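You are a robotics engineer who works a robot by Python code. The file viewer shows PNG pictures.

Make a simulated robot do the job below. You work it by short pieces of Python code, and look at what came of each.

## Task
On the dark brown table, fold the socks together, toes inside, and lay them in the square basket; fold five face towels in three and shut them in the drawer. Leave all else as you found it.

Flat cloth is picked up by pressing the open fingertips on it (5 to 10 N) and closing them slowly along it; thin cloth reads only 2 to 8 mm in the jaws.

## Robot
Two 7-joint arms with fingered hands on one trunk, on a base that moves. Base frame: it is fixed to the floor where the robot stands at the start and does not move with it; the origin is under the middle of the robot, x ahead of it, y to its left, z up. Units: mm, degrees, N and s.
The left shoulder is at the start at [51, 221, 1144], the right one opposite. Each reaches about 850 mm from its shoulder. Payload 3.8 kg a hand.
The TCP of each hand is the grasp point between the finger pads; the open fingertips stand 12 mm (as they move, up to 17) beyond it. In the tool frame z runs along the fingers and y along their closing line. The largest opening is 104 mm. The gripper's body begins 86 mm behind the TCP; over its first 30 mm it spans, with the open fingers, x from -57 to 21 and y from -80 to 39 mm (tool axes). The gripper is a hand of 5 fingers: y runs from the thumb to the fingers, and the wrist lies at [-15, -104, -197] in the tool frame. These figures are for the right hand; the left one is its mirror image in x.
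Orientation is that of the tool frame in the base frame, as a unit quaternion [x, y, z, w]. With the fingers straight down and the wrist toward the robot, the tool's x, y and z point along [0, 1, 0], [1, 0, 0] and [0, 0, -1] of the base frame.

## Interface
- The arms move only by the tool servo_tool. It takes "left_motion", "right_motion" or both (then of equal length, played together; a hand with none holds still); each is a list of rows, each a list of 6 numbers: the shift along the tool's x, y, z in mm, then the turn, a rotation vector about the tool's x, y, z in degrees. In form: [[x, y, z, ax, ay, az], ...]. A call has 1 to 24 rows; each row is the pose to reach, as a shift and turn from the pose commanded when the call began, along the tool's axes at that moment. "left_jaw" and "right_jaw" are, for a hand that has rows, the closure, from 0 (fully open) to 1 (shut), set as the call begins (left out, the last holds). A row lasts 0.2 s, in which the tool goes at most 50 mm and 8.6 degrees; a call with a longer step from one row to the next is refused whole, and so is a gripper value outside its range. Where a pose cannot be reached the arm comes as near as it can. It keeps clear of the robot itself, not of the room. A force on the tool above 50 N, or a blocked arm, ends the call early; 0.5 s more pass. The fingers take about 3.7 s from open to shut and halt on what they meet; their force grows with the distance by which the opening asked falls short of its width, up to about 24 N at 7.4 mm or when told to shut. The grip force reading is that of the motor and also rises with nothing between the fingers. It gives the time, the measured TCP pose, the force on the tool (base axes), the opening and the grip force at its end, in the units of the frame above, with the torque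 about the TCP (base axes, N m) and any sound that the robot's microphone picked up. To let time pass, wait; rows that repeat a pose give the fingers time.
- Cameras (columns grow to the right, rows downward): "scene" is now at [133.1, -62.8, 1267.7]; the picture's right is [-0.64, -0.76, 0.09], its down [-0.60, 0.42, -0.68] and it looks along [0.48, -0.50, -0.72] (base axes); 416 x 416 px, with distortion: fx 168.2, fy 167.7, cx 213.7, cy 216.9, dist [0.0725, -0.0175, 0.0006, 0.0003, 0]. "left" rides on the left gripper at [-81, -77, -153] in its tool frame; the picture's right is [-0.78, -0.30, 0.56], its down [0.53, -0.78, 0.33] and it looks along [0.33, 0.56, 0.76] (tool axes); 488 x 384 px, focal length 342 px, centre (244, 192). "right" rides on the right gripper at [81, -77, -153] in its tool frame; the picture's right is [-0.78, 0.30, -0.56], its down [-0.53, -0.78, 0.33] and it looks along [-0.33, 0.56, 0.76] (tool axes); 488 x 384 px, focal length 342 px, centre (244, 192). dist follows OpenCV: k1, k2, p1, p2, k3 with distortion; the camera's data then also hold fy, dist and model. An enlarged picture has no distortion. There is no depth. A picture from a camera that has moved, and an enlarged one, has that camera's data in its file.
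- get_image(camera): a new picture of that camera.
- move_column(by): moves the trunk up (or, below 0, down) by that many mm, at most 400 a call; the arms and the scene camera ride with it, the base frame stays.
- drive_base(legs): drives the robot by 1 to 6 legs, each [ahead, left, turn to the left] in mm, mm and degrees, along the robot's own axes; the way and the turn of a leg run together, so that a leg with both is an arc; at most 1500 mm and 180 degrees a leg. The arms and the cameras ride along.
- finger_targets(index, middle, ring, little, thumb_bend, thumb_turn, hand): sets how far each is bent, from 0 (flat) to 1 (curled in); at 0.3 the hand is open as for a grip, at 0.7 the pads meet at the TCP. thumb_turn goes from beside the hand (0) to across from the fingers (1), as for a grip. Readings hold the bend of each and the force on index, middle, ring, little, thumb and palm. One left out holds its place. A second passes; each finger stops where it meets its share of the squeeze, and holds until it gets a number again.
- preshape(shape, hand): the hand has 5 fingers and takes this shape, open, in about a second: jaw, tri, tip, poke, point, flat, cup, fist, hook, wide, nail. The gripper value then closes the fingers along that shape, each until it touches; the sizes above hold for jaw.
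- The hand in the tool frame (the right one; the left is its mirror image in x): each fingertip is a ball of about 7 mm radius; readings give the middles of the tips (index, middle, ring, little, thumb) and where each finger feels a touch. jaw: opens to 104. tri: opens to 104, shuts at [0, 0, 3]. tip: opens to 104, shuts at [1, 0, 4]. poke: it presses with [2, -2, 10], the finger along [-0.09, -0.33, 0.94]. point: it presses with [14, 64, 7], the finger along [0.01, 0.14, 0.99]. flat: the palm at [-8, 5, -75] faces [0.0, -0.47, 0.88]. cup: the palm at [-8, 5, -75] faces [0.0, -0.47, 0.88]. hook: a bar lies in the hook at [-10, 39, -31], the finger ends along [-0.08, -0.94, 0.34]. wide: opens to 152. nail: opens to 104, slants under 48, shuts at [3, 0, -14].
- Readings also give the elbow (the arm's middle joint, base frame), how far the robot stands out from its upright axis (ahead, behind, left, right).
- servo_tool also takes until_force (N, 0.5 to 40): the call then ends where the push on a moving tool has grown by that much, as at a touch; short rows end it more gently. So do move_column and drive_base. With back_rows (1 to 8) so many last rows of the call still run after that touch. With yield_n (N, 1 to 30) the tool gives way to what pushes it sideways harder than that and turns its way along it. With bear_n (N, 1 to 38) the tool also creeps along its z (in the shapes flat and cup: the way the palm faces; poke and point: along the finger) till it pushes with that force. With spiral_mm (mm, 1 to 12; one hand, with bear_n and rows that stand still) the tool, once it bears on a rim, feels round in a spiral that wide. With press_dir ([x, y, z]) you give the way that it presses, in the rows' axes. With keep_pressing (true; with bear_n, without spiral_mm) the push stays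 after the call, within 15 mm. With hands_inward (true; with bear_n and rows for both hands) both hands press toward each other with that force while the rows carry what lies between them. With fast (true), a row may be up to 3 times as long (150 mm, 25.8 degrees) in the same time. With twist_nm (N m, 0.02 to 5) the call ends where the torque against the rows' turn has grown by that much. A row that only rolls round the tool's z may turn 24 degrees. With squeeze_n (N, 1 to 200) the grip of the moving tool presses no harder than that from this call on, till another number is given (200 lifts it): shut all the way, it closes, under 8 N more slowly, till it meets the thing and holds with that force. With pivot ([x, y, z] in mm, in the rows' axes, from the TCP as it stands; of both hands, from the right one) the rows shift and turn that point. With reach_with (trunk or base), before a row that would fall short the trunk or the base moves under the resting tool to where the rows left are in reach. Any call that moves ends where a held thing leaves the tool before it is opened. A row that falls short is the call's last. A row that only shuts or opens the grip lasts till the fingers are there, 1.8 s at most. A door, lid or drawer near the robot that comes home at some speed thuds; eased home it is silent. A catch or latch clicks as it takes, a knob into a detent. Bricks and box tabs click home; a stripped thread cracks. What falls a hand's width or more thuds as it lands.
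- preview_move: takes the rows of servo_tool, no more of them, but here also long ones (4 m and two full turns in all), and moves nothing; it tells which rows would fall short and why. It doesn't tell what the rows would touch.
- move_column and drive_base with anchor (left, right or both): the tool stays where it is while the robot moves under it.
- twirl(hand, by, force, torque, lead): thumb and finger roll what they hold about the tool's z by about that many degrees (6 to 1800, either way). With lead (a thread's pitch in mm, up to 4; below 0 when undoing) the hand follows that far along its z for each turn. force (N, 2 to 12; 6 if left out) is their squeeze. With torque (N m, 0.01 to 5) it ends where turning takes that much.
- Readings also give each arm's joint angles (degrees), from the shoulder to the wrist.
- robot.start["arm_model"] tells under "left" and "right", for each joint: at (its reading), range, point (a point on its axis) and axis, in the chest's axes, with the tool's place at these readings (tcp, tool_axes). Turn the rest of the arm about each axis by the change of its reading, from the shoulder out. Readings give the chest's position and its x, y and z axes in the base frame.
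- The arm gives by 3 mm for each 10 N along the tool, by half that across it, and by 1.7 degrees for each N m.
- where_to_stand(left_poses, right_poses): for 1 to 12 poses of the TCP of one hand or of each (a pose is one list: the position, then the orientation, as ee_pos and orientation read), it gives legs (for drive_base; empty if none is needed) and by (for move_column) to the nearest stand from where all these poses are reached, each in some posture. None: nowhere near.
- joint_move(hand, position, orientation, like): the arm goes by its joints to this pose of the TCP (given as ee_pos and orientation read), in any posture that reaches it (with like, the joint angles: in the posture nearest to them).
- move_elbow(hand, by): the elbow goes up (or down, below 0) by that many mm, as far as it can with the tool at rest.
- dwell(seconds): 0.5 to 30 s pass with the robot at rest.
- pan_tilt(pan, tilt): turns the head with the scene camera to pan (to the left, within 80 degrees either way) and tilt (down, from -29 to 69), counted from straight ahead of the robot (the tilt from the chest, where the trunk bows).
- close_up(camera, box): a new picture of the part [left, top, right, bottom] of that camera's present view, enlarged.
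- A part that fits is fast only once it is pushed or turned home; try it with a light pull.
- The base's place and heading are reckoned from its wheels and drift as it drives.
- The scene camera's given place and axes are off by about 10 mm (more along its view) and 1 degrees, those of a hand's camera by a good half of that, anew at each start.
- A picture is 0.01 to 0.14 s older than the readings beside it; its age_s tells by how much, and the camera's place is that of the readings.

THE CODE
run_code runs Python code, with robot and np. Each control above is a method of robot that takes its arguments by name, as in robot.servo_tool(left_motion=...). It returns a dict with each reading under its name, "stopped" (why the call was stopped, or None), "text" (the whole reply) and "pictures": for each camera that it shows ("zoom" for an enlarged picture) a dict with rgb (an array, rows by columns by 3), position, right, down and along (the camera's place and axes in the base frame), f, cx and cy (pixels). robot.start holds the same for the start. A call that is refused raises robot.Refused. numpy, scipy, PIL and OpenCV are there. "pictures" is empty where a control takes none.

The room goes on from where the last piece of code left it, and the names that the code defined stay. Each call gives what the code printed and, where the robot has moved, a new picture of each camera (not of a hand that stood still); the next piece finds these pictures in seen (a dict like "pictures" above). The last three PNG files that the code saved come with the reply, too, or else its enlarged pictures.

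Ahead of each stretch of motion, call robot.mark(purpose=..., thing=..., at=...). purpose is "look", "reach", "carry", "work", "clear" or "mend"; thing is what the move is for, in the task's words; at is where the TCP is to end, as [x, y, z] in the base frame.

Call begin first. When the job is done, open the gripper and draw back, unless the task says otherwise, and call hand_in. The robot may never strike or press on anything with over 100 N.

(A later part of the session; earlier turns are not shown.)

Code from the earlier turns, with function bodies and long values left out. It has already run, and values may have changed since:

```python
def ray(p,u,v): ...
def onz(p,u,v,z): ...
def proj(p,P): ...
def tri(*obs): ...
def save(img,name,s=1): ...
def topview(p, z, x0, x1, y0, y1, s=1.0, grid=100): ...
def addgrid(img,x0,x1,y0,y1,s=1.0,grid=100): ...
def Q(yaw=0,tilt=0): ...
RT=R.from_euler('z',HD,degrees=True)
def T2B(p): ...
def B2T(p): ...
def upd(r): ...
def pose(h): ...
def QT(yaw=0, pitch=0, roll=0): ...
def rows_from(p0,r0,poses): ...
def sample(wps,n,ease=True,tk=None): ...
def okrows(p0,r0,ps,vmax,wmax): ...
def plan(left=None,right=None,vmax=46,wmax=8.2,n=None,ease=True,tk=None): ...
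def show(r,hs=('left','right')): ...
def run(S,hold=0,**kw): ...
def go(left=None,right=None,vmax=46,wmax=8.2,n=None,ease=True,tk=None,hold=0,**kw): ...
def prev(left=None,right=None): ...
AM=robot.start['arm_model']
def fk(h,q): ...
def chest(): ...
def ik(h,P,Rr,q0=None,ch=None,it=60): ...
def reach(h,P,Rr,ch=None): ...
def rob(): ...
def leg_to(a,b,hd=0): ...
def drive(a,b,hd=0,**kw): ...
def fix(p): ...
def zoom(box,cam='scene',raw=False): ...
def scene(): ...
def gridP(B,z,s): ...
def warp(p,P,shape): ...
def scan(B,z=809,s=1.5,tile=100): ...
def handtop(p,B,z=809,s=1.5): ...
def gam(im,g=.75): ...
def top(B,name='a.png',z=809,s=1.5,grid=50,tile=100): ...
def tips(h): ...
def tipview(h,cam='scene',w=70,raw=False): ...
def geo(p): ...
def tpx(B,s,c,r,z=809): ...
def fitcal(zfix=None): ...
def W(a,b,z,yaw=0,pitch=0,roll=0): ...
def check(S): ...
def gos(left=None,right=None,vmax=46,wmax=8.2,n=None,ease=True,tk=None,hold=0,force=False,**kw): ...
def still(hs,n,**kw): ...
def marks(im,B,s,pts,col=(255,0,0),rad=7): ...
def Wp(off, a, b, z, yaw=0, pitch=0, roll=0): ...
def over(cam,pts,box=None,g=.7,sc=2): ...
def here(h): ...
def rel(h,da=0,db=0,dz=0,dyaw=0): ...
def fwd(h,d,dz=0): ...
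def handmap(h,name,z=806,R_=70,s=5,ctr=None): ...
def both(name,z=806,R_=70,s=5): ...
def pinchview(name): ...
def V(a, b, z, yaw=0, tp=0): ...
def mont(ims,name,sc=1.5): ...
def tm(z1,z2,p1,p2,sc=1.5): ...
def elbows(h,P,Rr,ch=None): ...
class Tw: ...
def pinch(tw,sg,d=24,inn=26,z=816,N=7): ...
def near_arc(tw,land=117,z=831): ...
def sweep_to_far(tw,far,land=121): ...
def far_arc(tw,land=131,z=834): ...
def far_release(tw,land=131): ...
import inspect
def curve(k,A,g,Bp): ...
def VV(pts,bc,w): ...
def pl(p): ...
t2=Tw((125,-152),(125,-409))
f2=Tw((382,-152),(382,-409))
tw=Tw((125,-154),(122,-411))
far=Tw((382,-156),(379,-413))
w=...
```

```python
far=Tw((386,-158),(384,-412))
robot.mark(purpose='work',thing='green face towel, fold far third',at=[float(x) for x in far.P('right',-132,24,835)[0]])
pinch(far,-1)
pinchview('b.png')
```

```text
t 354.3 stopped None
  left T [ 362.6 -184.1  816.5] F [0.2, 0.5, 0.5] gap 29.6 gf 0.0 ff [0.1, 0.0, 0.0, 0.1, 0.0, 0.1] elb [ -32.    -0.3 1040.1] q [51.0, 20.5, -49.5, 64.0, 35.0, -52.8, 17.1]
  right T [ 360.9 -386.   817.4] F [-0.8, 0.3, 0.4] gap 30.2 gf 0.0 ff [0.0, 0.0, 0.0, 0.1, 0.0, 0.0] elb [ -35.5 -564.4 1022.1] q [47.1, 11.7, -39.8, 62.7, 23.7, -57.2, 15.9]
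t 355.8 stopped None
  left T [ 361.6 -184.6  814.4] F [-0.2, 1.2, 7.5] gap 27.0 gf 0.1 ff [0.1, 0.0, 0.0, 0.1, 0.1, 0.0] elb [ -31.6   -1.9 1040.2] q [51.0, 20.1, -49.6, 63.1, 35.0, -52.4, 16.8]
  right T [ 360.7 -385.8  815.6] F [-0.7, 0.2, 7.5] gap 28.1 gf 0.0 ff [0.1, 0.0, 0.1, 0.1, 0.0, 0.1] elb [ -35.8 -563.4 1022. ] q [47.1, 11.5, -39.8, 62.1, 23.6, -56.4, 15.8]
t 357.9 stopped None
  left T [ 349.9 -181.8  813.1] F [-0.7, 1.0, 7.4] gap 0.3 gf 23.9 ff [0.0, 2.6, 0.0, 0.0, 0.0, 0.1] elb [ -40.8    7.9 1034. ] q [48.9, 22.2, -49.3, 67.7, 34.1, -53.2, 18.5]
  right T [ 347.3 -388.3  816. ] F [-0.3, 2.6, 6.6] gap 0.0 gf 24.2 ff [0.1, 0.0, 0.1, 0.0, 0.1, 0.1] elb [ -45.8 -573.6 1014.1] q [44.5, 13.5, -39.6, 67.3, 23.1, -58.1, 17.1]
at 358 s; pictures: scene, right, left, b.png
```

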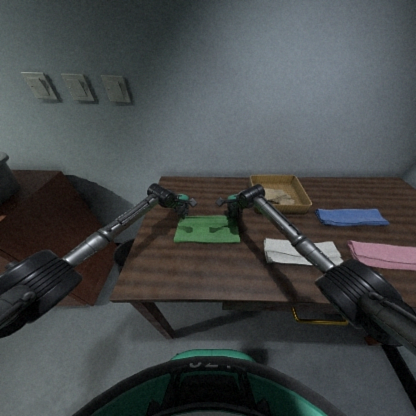

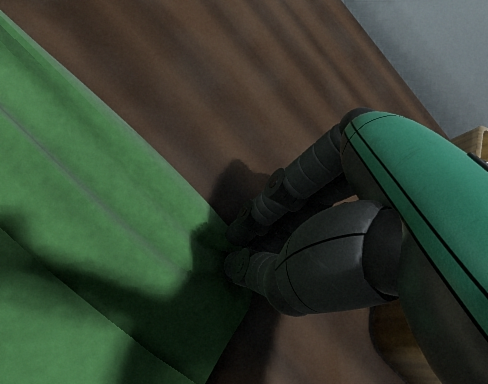

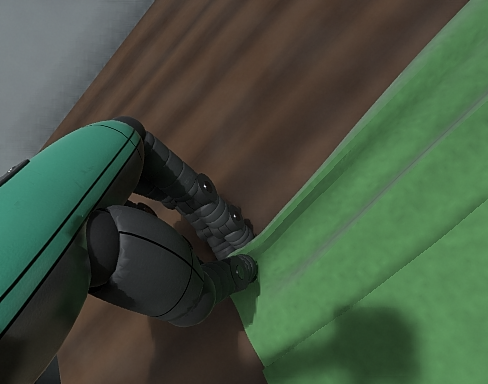

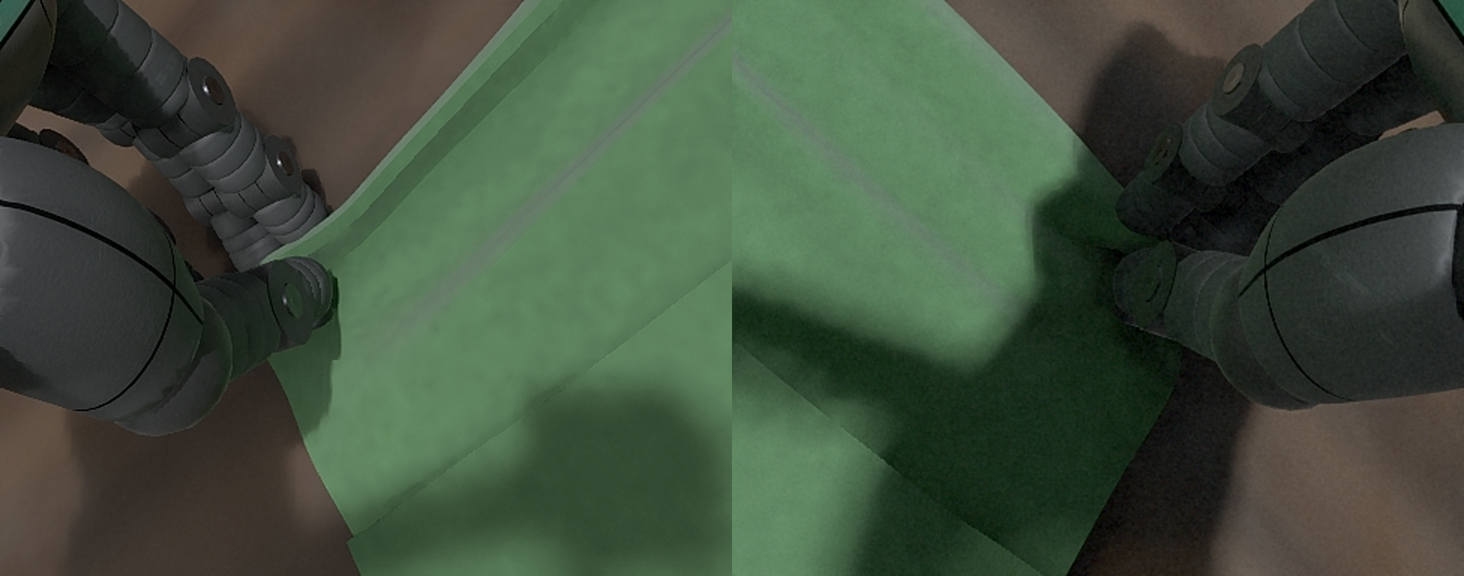

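```python
far_arc(far,land=134,z=835)
pinchview('b.png')
top((120,420,-450,-110),'a.png',812,2.6,50,100);
```

```text
t 360.4 stopped None
  left T [ 251.5 -180.1  830.5] F [0.3, -1.5, 0.4] gap 0.0 gf 24.2 ff [0.0, 0.0, 0.0, 0.1, 0.1, 0.0] elb [-180.1   75.7  980.9] q [15.8, 36.5, -42.5, 106.6, -17.6, -39.9, 51.4]
  right T [ 250.7 -387.7  831.7] F [0.1, 2.5, 0.6] gap 0.0 gf 24.5 ff [0.0, 0.0, 0.1, 0.0, 0.1, 0.0] elb [-191.3 -630.7  951. ] q [11.6, 24.9, -37.4, 105.4, -20.6, -42.0, 41.9]
at 360 s; pictures: scene, right, left, b.png, a.png
```

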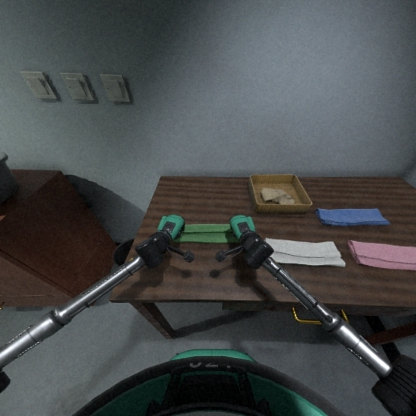

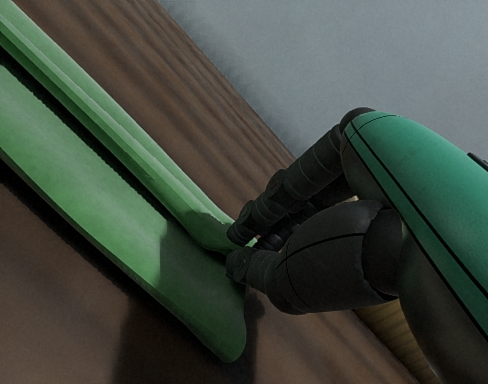

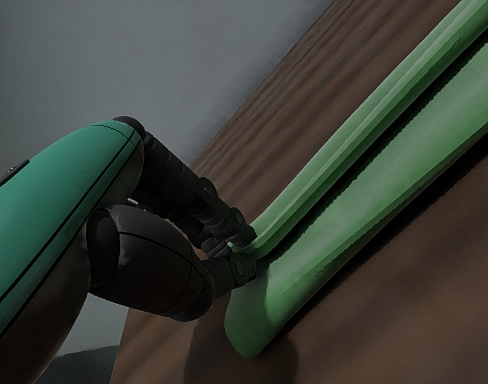

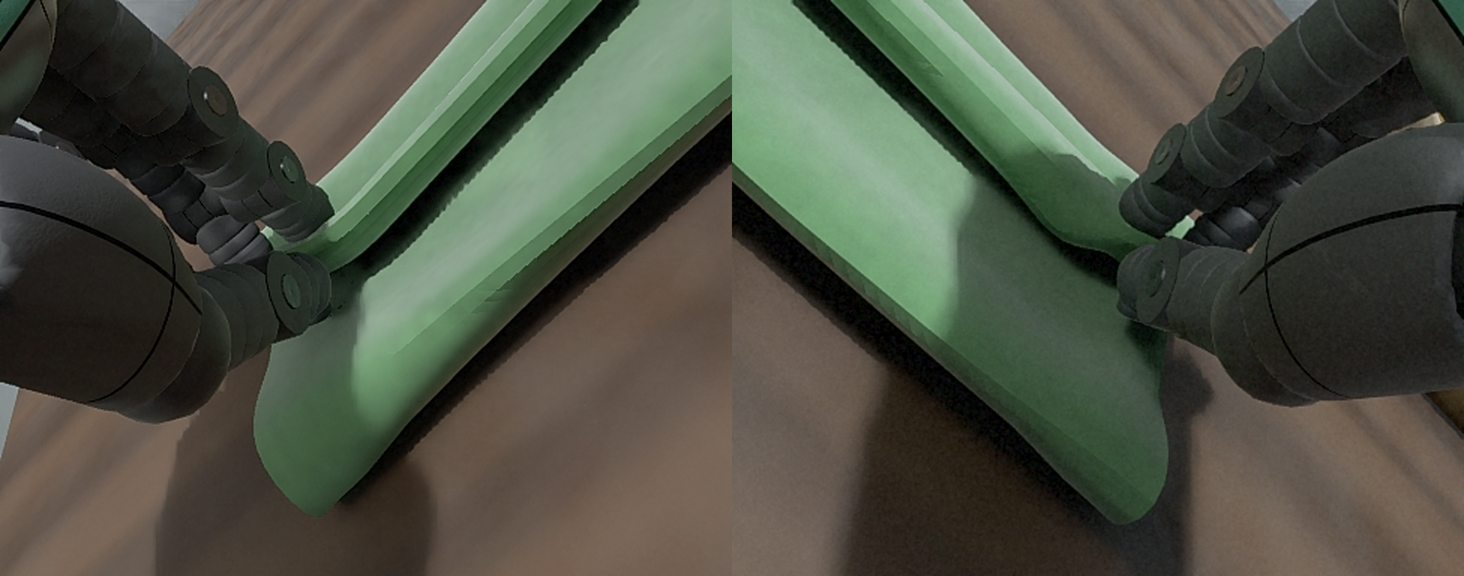

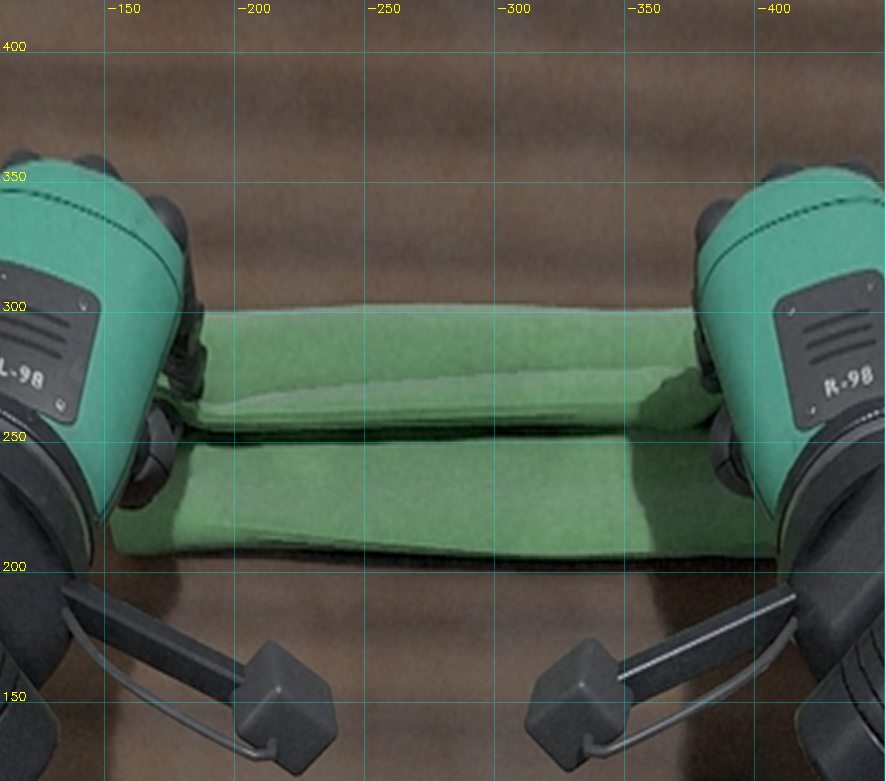

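```python
gos(**far.both([(-138,25,833,28)]),n=4,ease=False,left_jaw=.78,right_jaw=.78)
pinchview('b.png')
top((120,420,-450,-110),'a.png',812,2.6,50,100);
```

```text
t 361.7 stopped None
  left T [ 248.  -181.9  832.7] F [0.4, 0.7, 0.2] gap 22.0 gf 0.0 ff [0.0, 0.0, 0.1, 0.1, 0.0, 0.0] elb [-174.6   79.9  985. ] q [17.1, 37.5, -43.4, 107.8, -13.3, -41.9, 49.4]
  right T [ 246.1 -386.3  832. ] F [-0.3, 0.6, 0.1] gap 23.8 gf 0.1 ff [0.1, 0.0, 0.0, 0.0, 0.1, 0.0] elb [-187.4 -635.1  953. ] q [12.5, 25.8, -38.4, 106.4, -18.2, -44.5, 41.4]
at 362 s; pictures: scene, right, left, b.png, a.png
```

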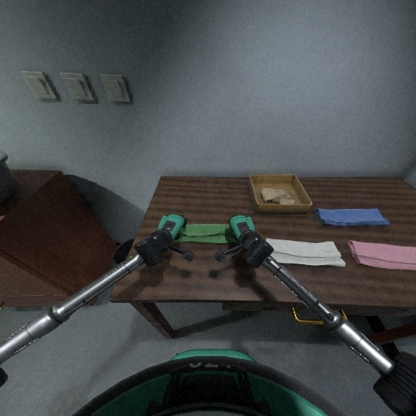

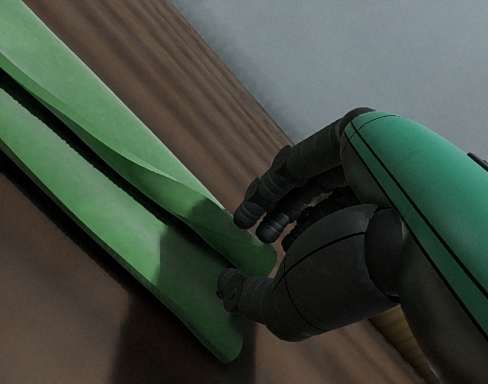

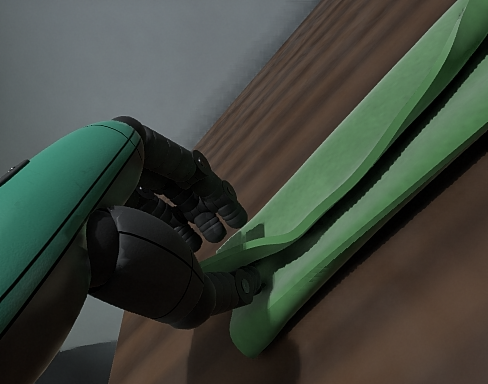

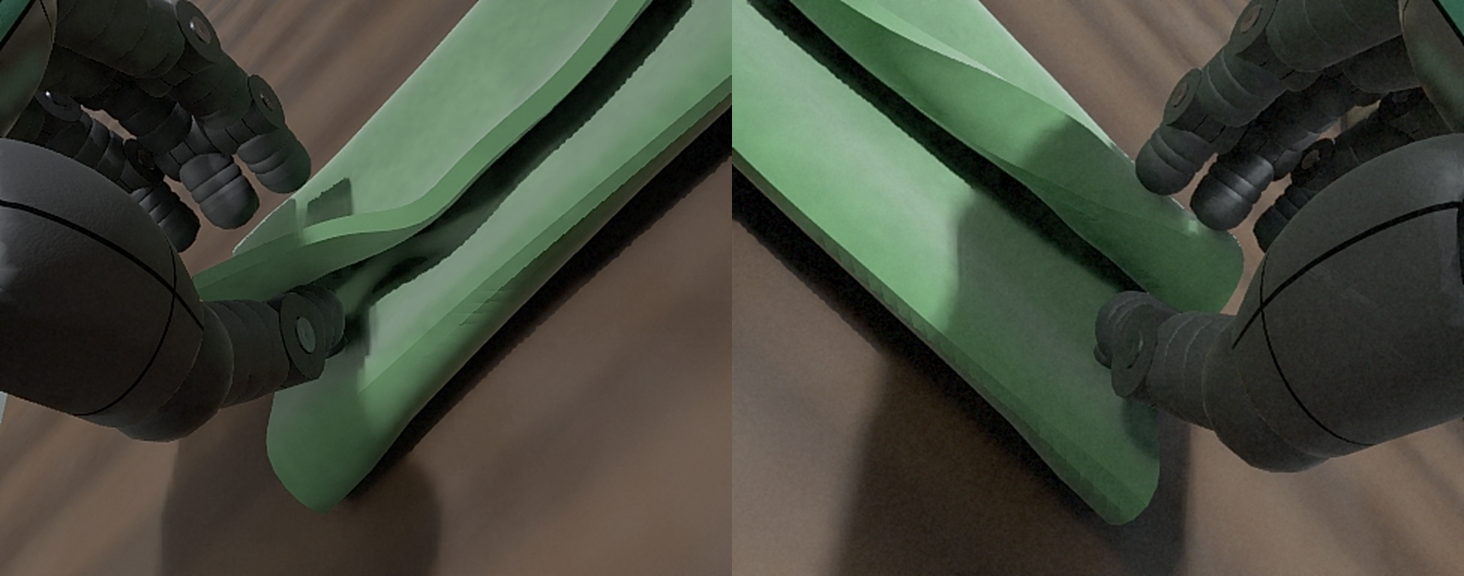

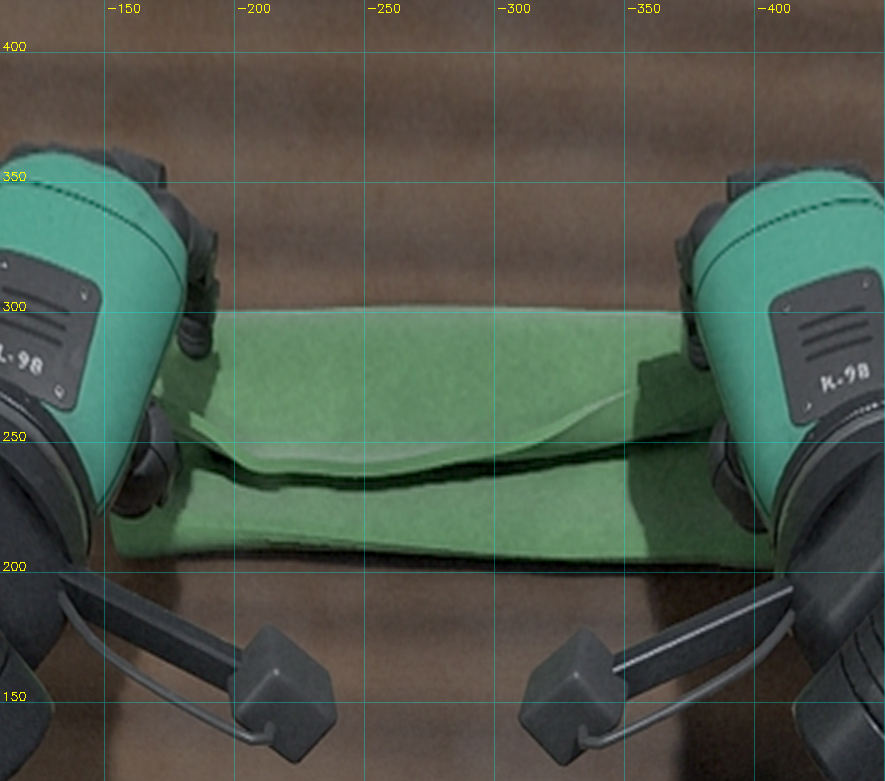

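```python
r=gos(left=[V(225,-182,838,-15,24),V(205,-181,845,-15,20),V(190,-178,858,-15,14),V(180,-176,875,-15,10)],
      right=[V(255,-384,838,15,10),V(258,-382,829,12,-5),V(225,-382,827,12,-6),V(190,-382,832,12,0)],vmax=12,wmax=7,right_jaw=.8)
pinchview('b.png')
top((120,420,-450,-110),'a.png',812,2.6,50,100);
```

```text
t 363.5 stopped stopped in row 7 (right hand): the held thing left the tool; the commanded pose is now the measured one
  left T [ 230.  -181.9  836.7] F [0.3, 0.7, 0.0] gap 22.0 gf 0.0 ff [0.1, 0.0, 0.0, 0.2, 0.0, 0.0] elb [-179.3   88.2  989. ] q [16.3, 39.4, -43.4, 111.9, -9.9, -45.8, 48.2]
  right T [ 250.9 -384.6  836.6] F [-0.5, 0.7, 0.3] gap 20.3 gf 0.1 ff [0.0, 0.0, 0.1, 0.0, 0.0, 0.0] elb [-159.6 -636.6  961.9] q [18.6, 26.4, -39.4, 105.7, -4.2, -52.2, 35.1]
at 363 s; pictures: scene, right, left, b.png, a.png
```

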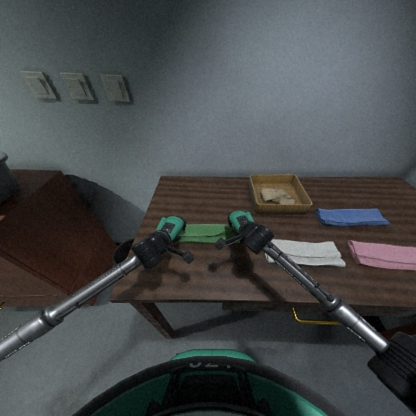

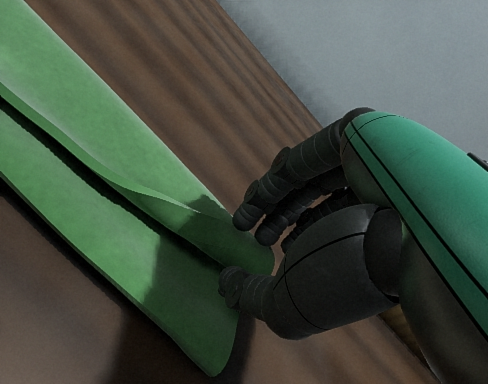

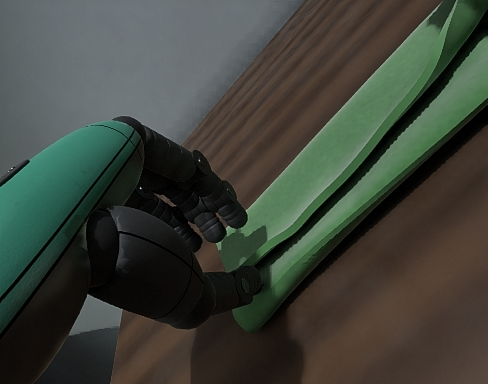

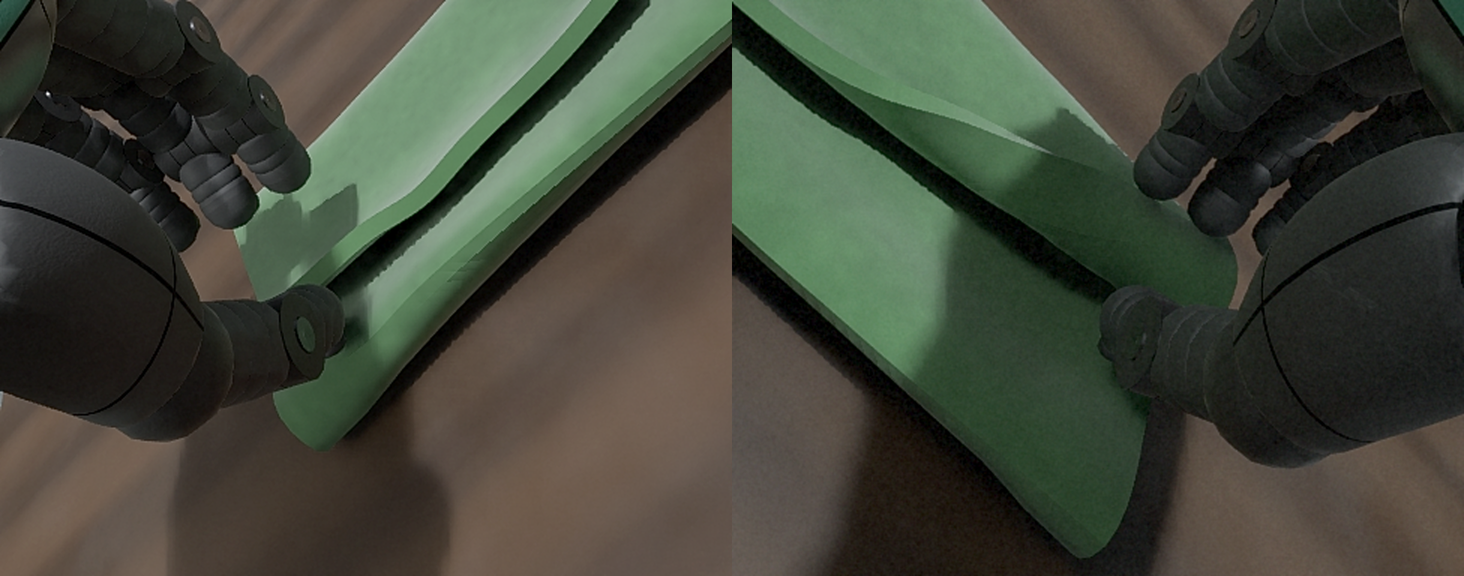

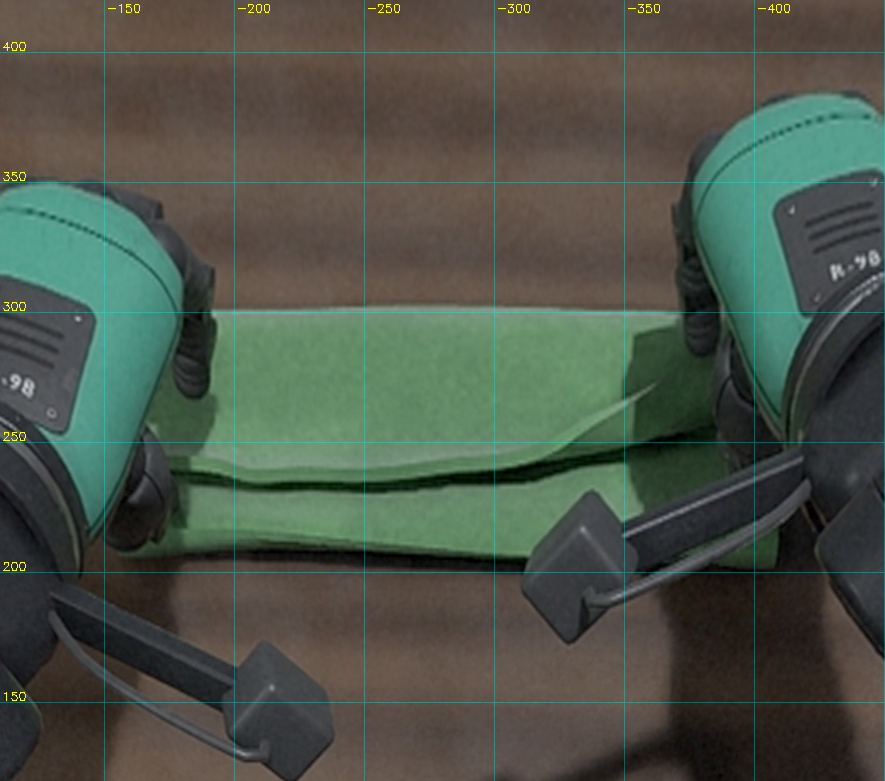

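```python
r=gos(left=[V(205,-181,845,-15,20),V(190,-178,858,-15,14),V(180,-176,875,-15,10)],
      right=[V(264,-383,831,12,0),V(250,-382,827,12,-6),V(222,-382,827,12,-6),V(190,-382,833,12,0)],vmax=12,wmax=7)
top((120,420,-450,-110),'a.png',812,2.6,50,100);
```

```text
t 368.2 stopped None
  left T [ 180.  -176.3  875.1] F [0.1, 0.5, 0.0] gap 22.0 gf 0.0 ff [0.1, 0.0, 0.1, 0.0, 0.1, 0.0] elb [-165.7  111.3 1014. ] q [21.1, 45.1, -41.4, 123.5, 14.4, -64.9, 40.8]
  right T [ 189.4 -381.9  833.3] F [-0.9, 0.7, 0.1] gap 20.6 gf 0.0 ff [0.1, 0.0, 0.0, 0.0, 0.0, 0.1] elb [-149.  -634.2  965.1] q [20.9, 25.8, -38.3, 110.7, 12.0, -74.5, 32.7]
at 368 s; pictures: scene, right, left, a.png
```

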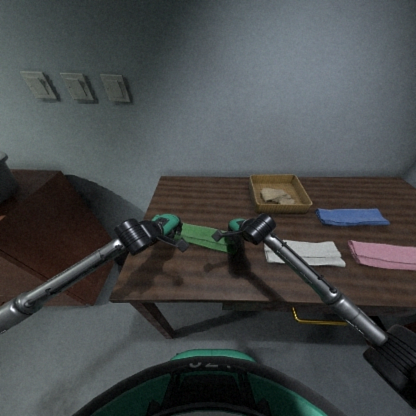

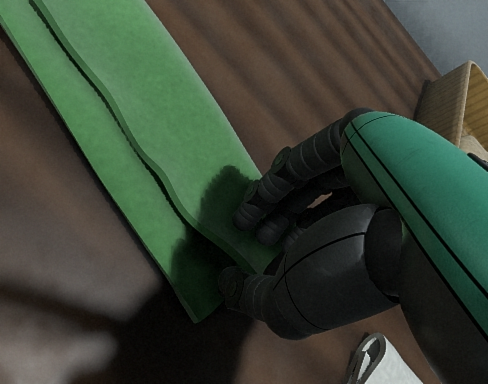

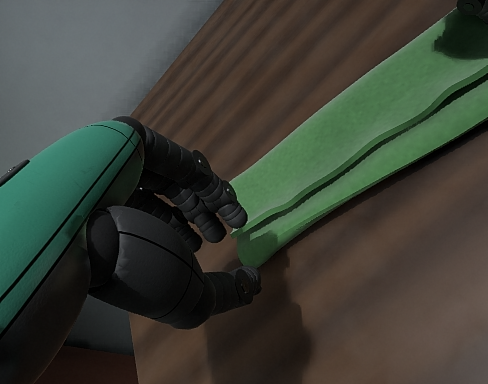

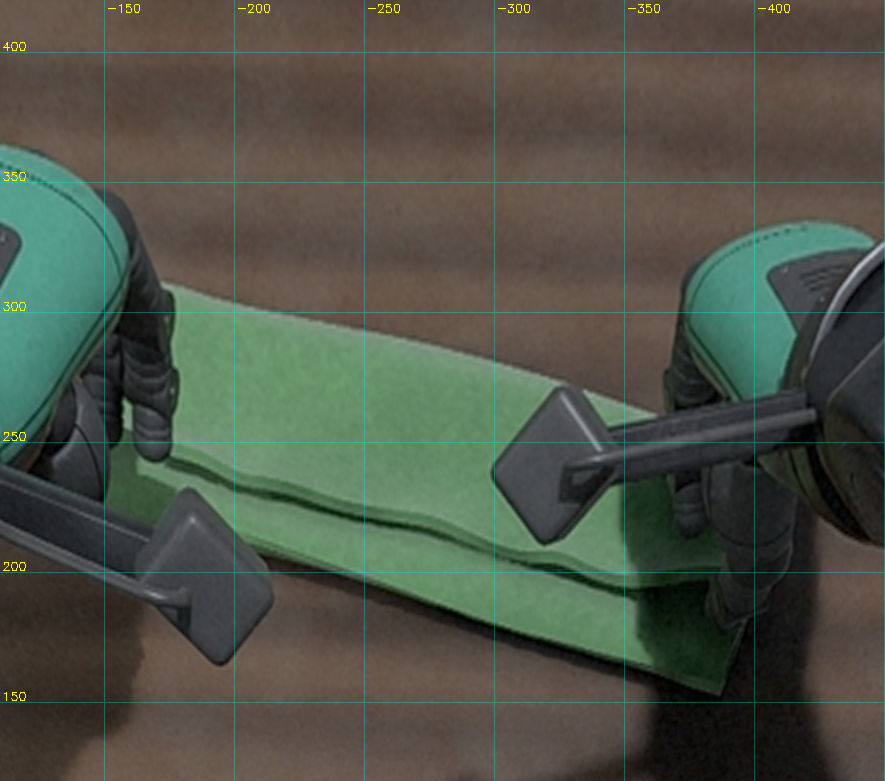

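```python
H0=zoom([275,280,365,350]);save(gam(H0['rgb'],.6),'b.png',2)
robot.mark(purpose='clear',thing='green face towel',at=[float(x) for x in T2B([170,-420,930])])
r=gos(left=[V(170,-165,930,-15,10)],right=[V(182,-385,870,14,5),V(165,-420,930,12,20)],vmax=30)
robot.mark(purpose='reach',thing='drawer handle',at=[float(x) for x in T2B([-25,-660,705])])
r=drive(-420,-440,0)
s=scene(); save(gam(s['rgb']),'a.png',2.4)
```

```text
t 369.6 stopped None
  left T [ 169.8 -164.9  930.7] F [0.4, 0.4, 0.3] gap 22.0 gf 0.2 ff [0.0, 0.1, 0.0, 0.0, 0.1, 0.0] elb [-160.8  126.6 1032.1] q [23.3, 48.9, -36.7, 130.9, 21.6, -71.6, 40.0]
  right T [ 165.3 -419.8  930.7] F [-0.2, 0.8, 0.3] gap 20.6 gf 0.1 ff [0.0, 0.0, 0.1, 0.0, 0.1, 0.0] elb [-200.6 -696.1  984.9] q [9.8, 39.0, -32.8, 134.5, -0.2, -68.4, 39.3]
leg [-140.6 -135.9    0.1] now [-421.7 -442.2    0. ] 0.5
t 371.6 stopped None
  left T [  31.9 -298.   929.1] F [0.6, 0.6, -0.3] gap 22.0 gf 0.1 ff [0.0, 0.0, 0.0, 0.0, 0.1, 0.0] elb [-301.5   -9.1 1032. ] q [23.3, 48.8, -36.7, 130.8, 21.6, -71.6, 40.0]
  right T [  28.4 -553.2  929.3] F [-0.2, 1.1, 0.4] gap 20.6 gf 0.1 ff [0.0, 0.0, 0.0, 0.0, 0.0, 0.0] elb [-337.3 -831.9  984.8] q [10.0, 39.0, -32.8, 134.5, 0.0, -68.7, 39.1]
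at 372 s; pictures: scene, right, left, b.png, a.png
```

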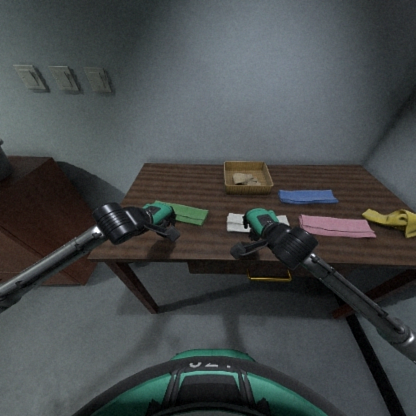

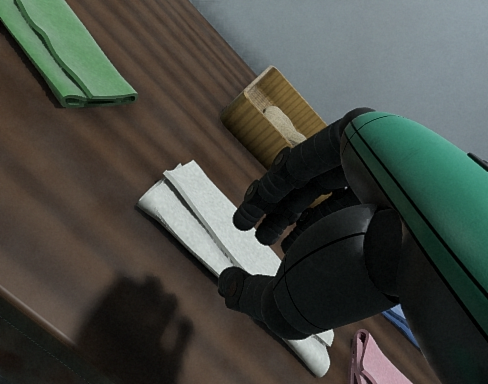

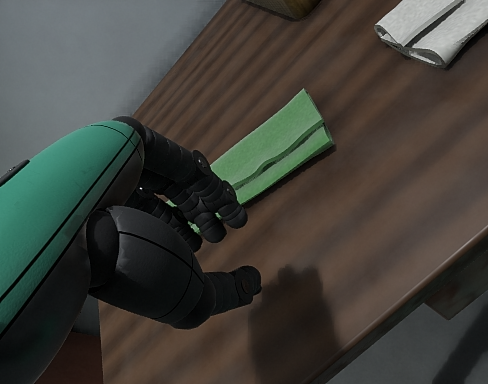

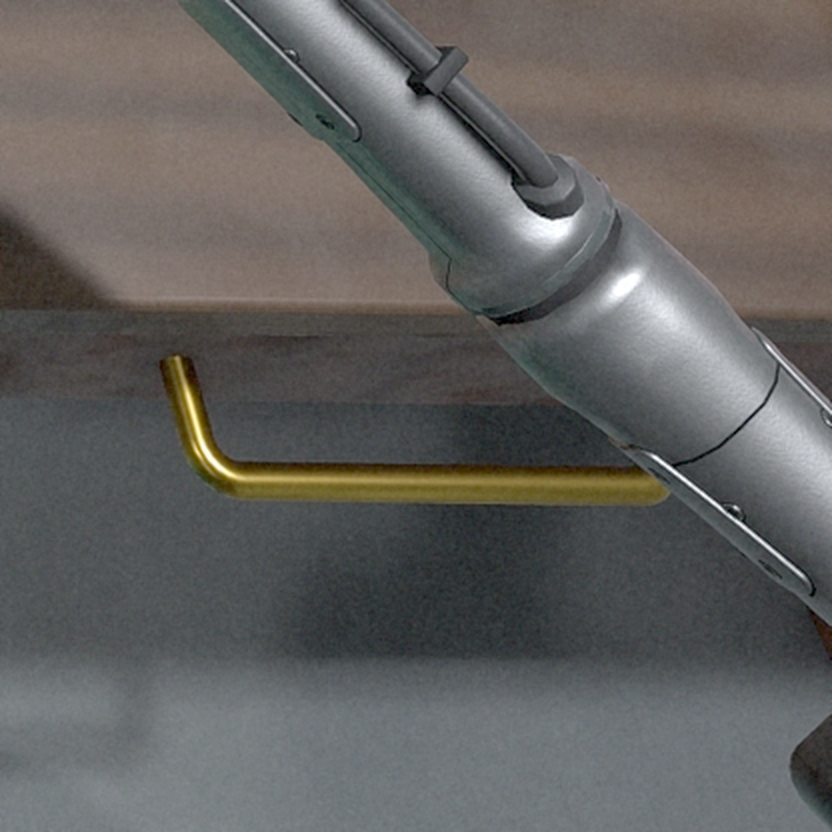

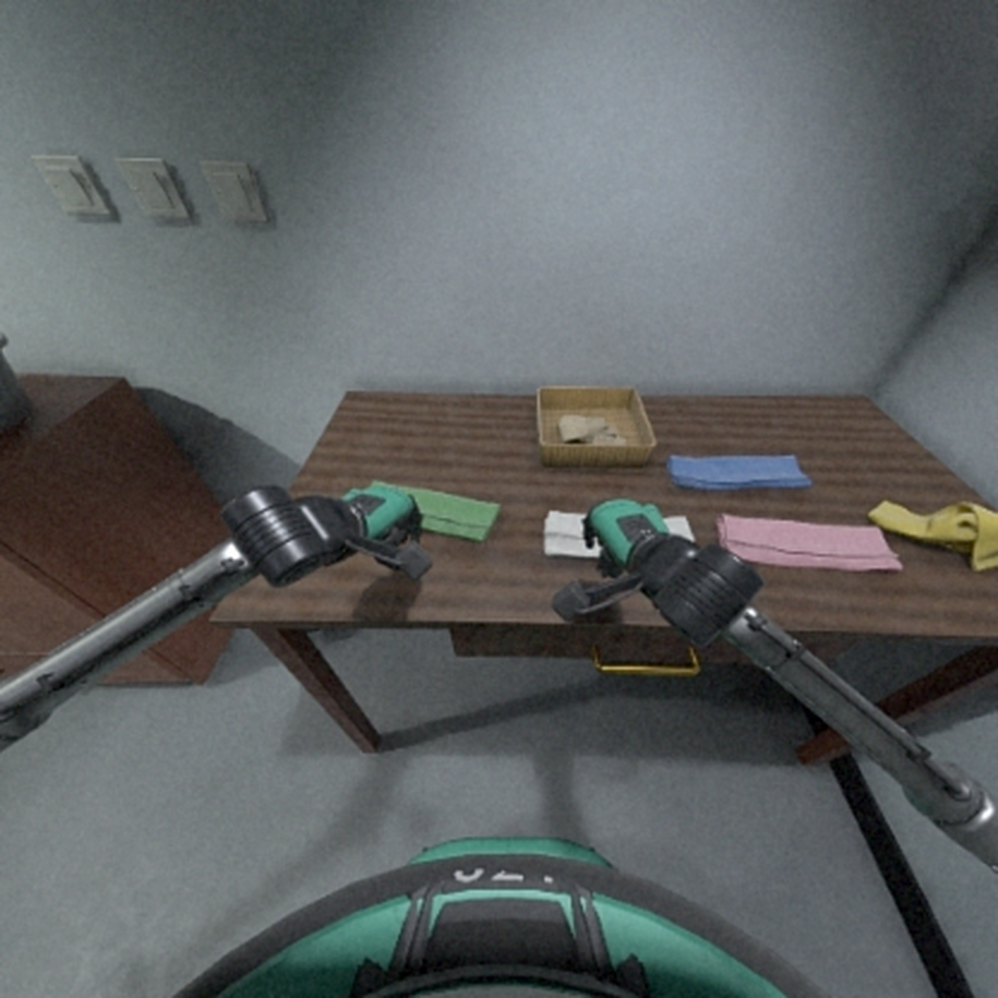

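```python
H1=zoom([235,240,305,300]);save(gam(H1['rgb'],.55),'b.png',2)
H2=zoom([175,220,375,320]);save(gam(H2['rgb'],.55),'a.png',2)
for u,v in[(212,622),(347,391),(870,396),(700,627)]:
    print(B2T(onz(s,u/2.4,v/2.4,801)))
```

```text
[  8.3  -1.6 801. ]
[692.6  -2.9 801. ]
[  660.1 -1344.8   801. ]
[  -1.2 -717.5  801. ]
at 372 s; pictures: b.png, a.png
```

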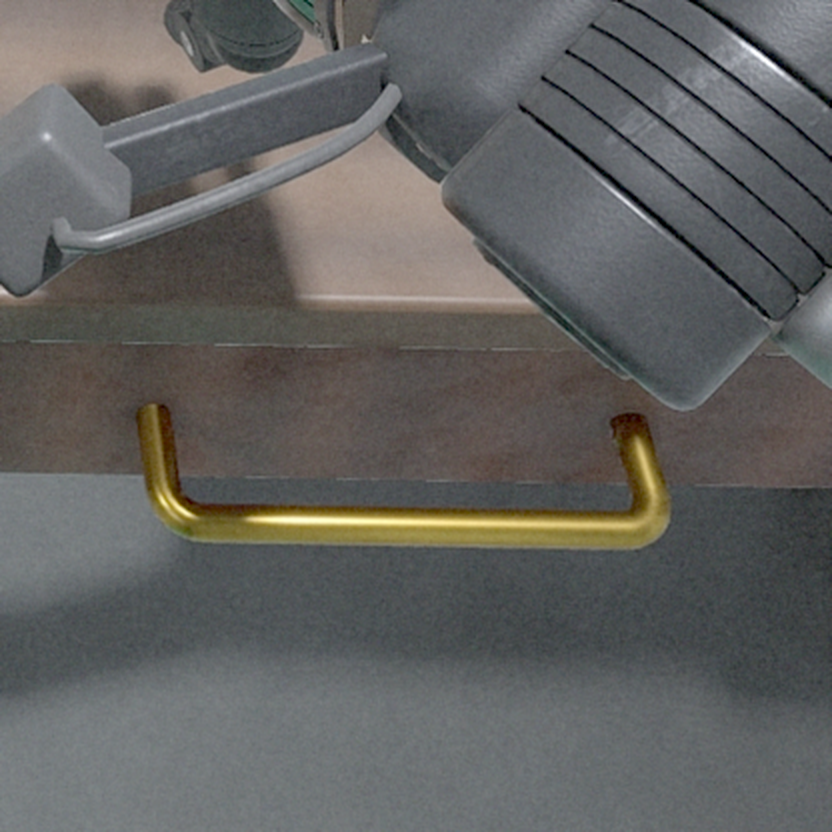

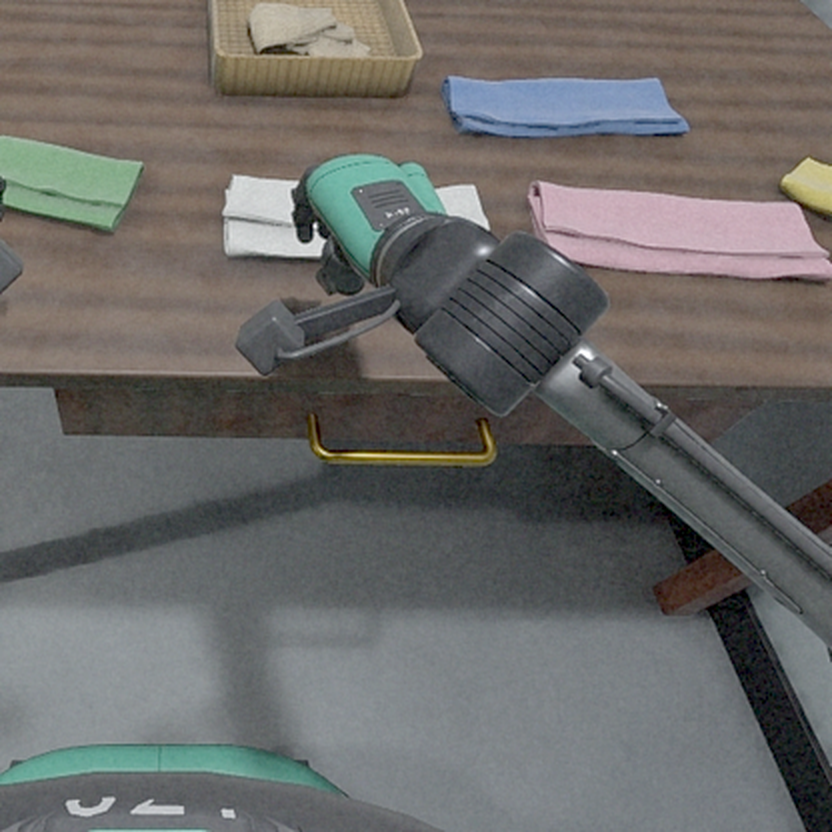

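```python
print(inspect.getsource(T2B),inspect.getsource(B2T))
e0=B2T(onz(H0,180/2,305/2,801));e1=B2T(onz(H1,150/2,298/2,801));print(e0,e1)
H0c=dict(H0);H0c['position']=H0['position']+RT.apply([e1[0]-e0[0],0,0])
for nm,a,b in[('post',(175,362),(152,412)),('bend',(212,472),(172,517))]:
    X,e=tri((H0c,a[0]/2,a[1]/2),(H1,b[0]/2,b[1]/2));print(nm,B2T(X),e)
def ona(p,u,v,a):
    o,d=ray(p,u,v);o2=B2T(o);d2=RT.inv().apply(d);return o2+d2*(a-o2[0])/d2[0]
for a in(2,8,14):
    pL=ona(H1,152/2,412/2,a);pR=ona(H1,628/2,425/2,a-2);print(a,pL,pR,'bar',B2T(onz(H1,410/2,527/2,pL[2])),'bottom',ona(H1,150/2,474/2,a),'top',ona(H1,150/2,344/2,a),'left',ona(H2,63/2,433/2,a+3))
```

```text
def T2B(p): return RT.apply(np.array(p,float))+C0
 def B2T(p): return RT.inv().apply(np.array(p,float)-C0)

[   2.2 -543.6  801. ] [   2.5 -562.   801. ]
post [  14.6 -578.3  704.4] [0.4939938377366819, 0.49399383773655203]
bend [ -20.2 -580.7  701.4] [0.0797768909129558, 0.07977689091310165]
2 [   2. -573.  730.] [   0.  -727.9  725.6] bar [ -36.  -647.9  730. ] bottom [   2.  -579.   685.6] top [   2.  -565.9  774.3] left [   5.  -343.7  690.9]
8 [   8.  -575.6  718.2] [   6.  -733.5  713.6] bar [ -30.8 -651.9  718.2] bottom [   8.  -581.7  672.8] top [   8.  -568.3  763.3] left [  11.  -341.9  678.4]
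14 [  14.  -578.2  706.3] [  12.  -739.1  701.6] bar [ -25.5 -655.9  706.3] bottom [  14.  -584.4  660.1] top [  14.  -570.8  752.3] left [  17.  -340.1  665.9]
at 372 s; pictures: none, as the robot has not moved
```

```python
c,A=chest()
for dz in(0,-100,-180):
    ch=(c+[0,0,dz],A)
    for tp,yw in((45,0),(60,0),(60,10)):
        out=[]
        q=None
        for a in(-100,-22,-130,-240):
            q,e,el=ik('right',*V(a,-657,710,yw,tp),q,ch,80);out.append((round(e),B2T(el).round().tolist()))
        print(dz,tp,yw,out,q.round())
print(AM['right']['range'])
```

```text
0 45 0 [(0, [-513.0, -807.0, 1000.0]), (0, [-473.0, -790.0, 971.0]), (0, [-526.0, -812.0, 1011.0]), (0, [-561.0, -822.0, 1049.0])] [ -48.   37.  -31.   99. -124.  -61.  145.]
0 60 0 [(0, [-485.0, -794.0, 978.0]), (0, [-442.0, -782.0, 958.0]), (0, [-499.0, -797.0, 986.0]), (0, [-539.0, -800.0, 1012.0])] [ -38.   32.  -38.   82. -133.  -80.  153.]
0 60 10 [(0, [-479.0, -810.0, 985.0]), (0, [-437.0, -798.0, 965.0]), (0, [-492.0, -813.0, 993.0]), (0, [-532.0, -815.0, 1018.0])] [ -37.   36.  -39.   83. -135.  -78.  147.]
-100 45 0 [(0, [-553.0, -824.0, 943.0]), (0, [-518.0, -794.0, 894.0]), (0, [-568.0, -826.0, 961.0]), (0, [-568.0, -865.0, 1017.0])] [ -64.   47.  -24.  123. -116.  -61.  134.]
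-100 60 0 [(0, [-525.0, -830.0, 925.0]), (0, [-487.0, -814.0, 891.0]), (0, [-536.0, -834.0, 938.0]), (0, [-568.0, -842.0, 980.0])] [ -55.   41.  -29.  109. -131.  -74.  144.]
-100 60 10 [(0, [-516.0, -848.0, 936.0]), (0, [-479.0, -833.0, 902.0]), (0, [-527.0, -852.0, 948.0]), (0, [-557.0, -858.0, 988.0])] [ -56.   45.  -29.  110. -133.  -72.  138.]
-180 45 0 [(0, [-568.0, -841.0, 898.0]), (0, [-517.0, -830.0, 840.0]), (0, [-596.0, -826.0, 920.0]), (0, [-473.0, -932.0, 977.0])] [ -64.   72.  -34.  140. -102.  -81.  122.]
-180 60 0 [(0, [-548.0, -847.0, 883.0]), (0, [-513.0, -825.0, 833.0]), (0, [-558.0, -853.0, 902.0]), (0, [-539.0, -893.0, 950.0])] [ -64.   56.  -29.  127. -123.  -79.  133.]
-180 60 10 [(0, [-538.0, -866.0, 897.0]), (0, [-505.0, -846.0, 846.0]), (0, [-546.0, -871.0, 915.0]), (0, [-512.0, -911.0, 960.0])] [ -64.   62.  -30.  128. -122.  -79.  126.]
[[-66.0, 170.0], [-23.0, 147.0], [-147.0, 147.0], [2.0, 144.0], [-164.0, 164.0], [-115.0, 115.0], [-172.0, 172.0]]
at 372 s; pictures: none, as the robot has not moved
```

```python
robot.mark(purpose='reach',thing='drawer handle',at=[float(x) for x in T2B([-22,-657,708])])
r=gos(right=[V(-55,-620,880,6,32),V(-85,-650,800,0,48),V(-80,-655,750,0,55)],right_jaw=.6)
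k=robot.get_image(camera='right')['pictures']['right'];save(gam(k['rgb'],.55),'a.png',2);K1=k
H1=zoom([235,240,305,310]);save(gam(H1['rgb'],.55),'b.png',2)
```

```text
t 373.5 stopped None
  right T [ -81.1 -655.6  749.9] F [0.2, 0.7, 0.2] gap 40.9 gf 0.0 ff [0.0, 0.0, 0.1, 0.0, 0.0, 0.0] elb [-496.8 -820.4  997.1] q [-28.1, 35.8, -30.8, 98.5, -117.8, -53.6, 141.6]
at 373 s; pictures: scene, right, a.png, b.png
```

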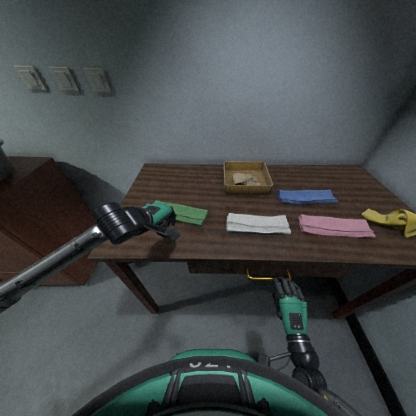

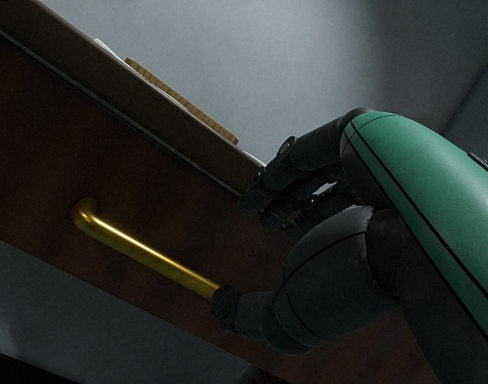

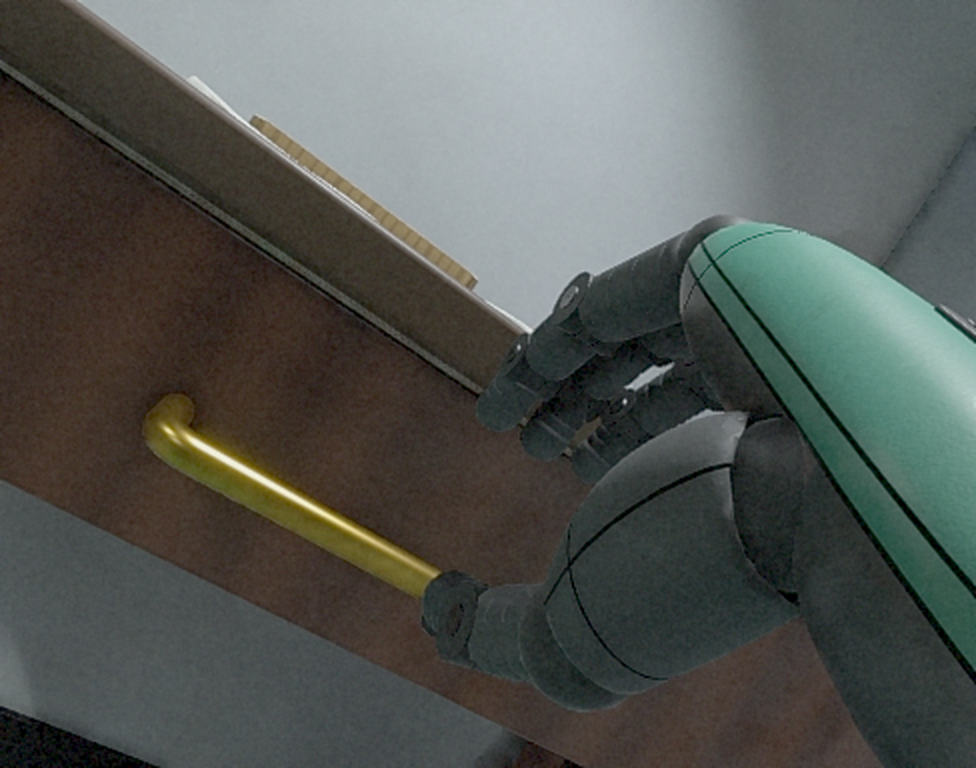

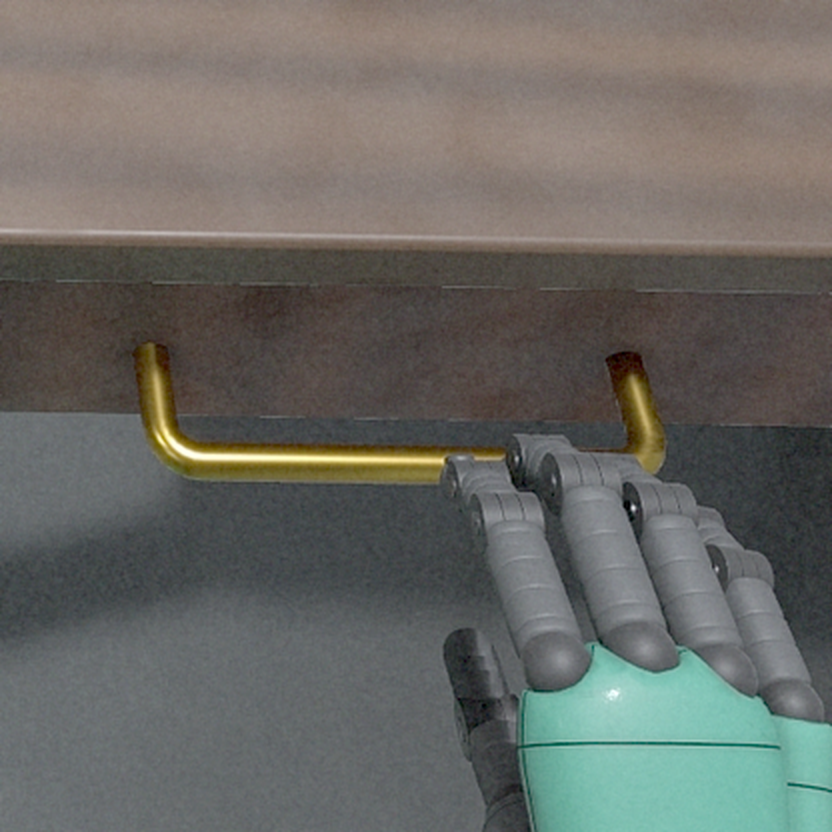

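```python
X,e=tri((K1,178/2,410/2),(H1,151/2,351/2));print('post',B2T(X),e)
curve(K1,[(200,460),(300,516),(400,572)],H1,[(180,461),(450,465),(640,467)])
curve(K1,[(100,532),(300,631)],H1,[(0,411),(400,418),(830,426)])
curve(K1,[(100,138),(300,275)],H1,[(0,281),(400,287),(830,294)])
curve(K1,[(150,60),(400,240)],H1,[(0,238),(400,243),(830,250)])
```

```text
post [  11.8 -576.   710.2] [1.8545580543094966, 1.8545580543095626]
(200, 460) [ -25.1 -587.8  708.2] 0.1
(300, 516) [ -25.4 -624.5  707.8] 0.1
(400, 572) [ -25.8 -665.1  707.2] 0.1
(100, 532) [  15.9 -575.7  656.3] 0.2
(300, 631) [  14.8 -659.9  655.5] 0.0
(100, 138) [  -0.5 -515.1  776.2] 5.3
(300, 275) [   1.6 -582.4  774.3] 0.2
(150, 60) [  -1.6 -513.4  804.7] 4.2
(400, 240) [  -1.1 -603.6  804.7] 0.1
at 373 s; pictures: none, as the robot has not moved
```

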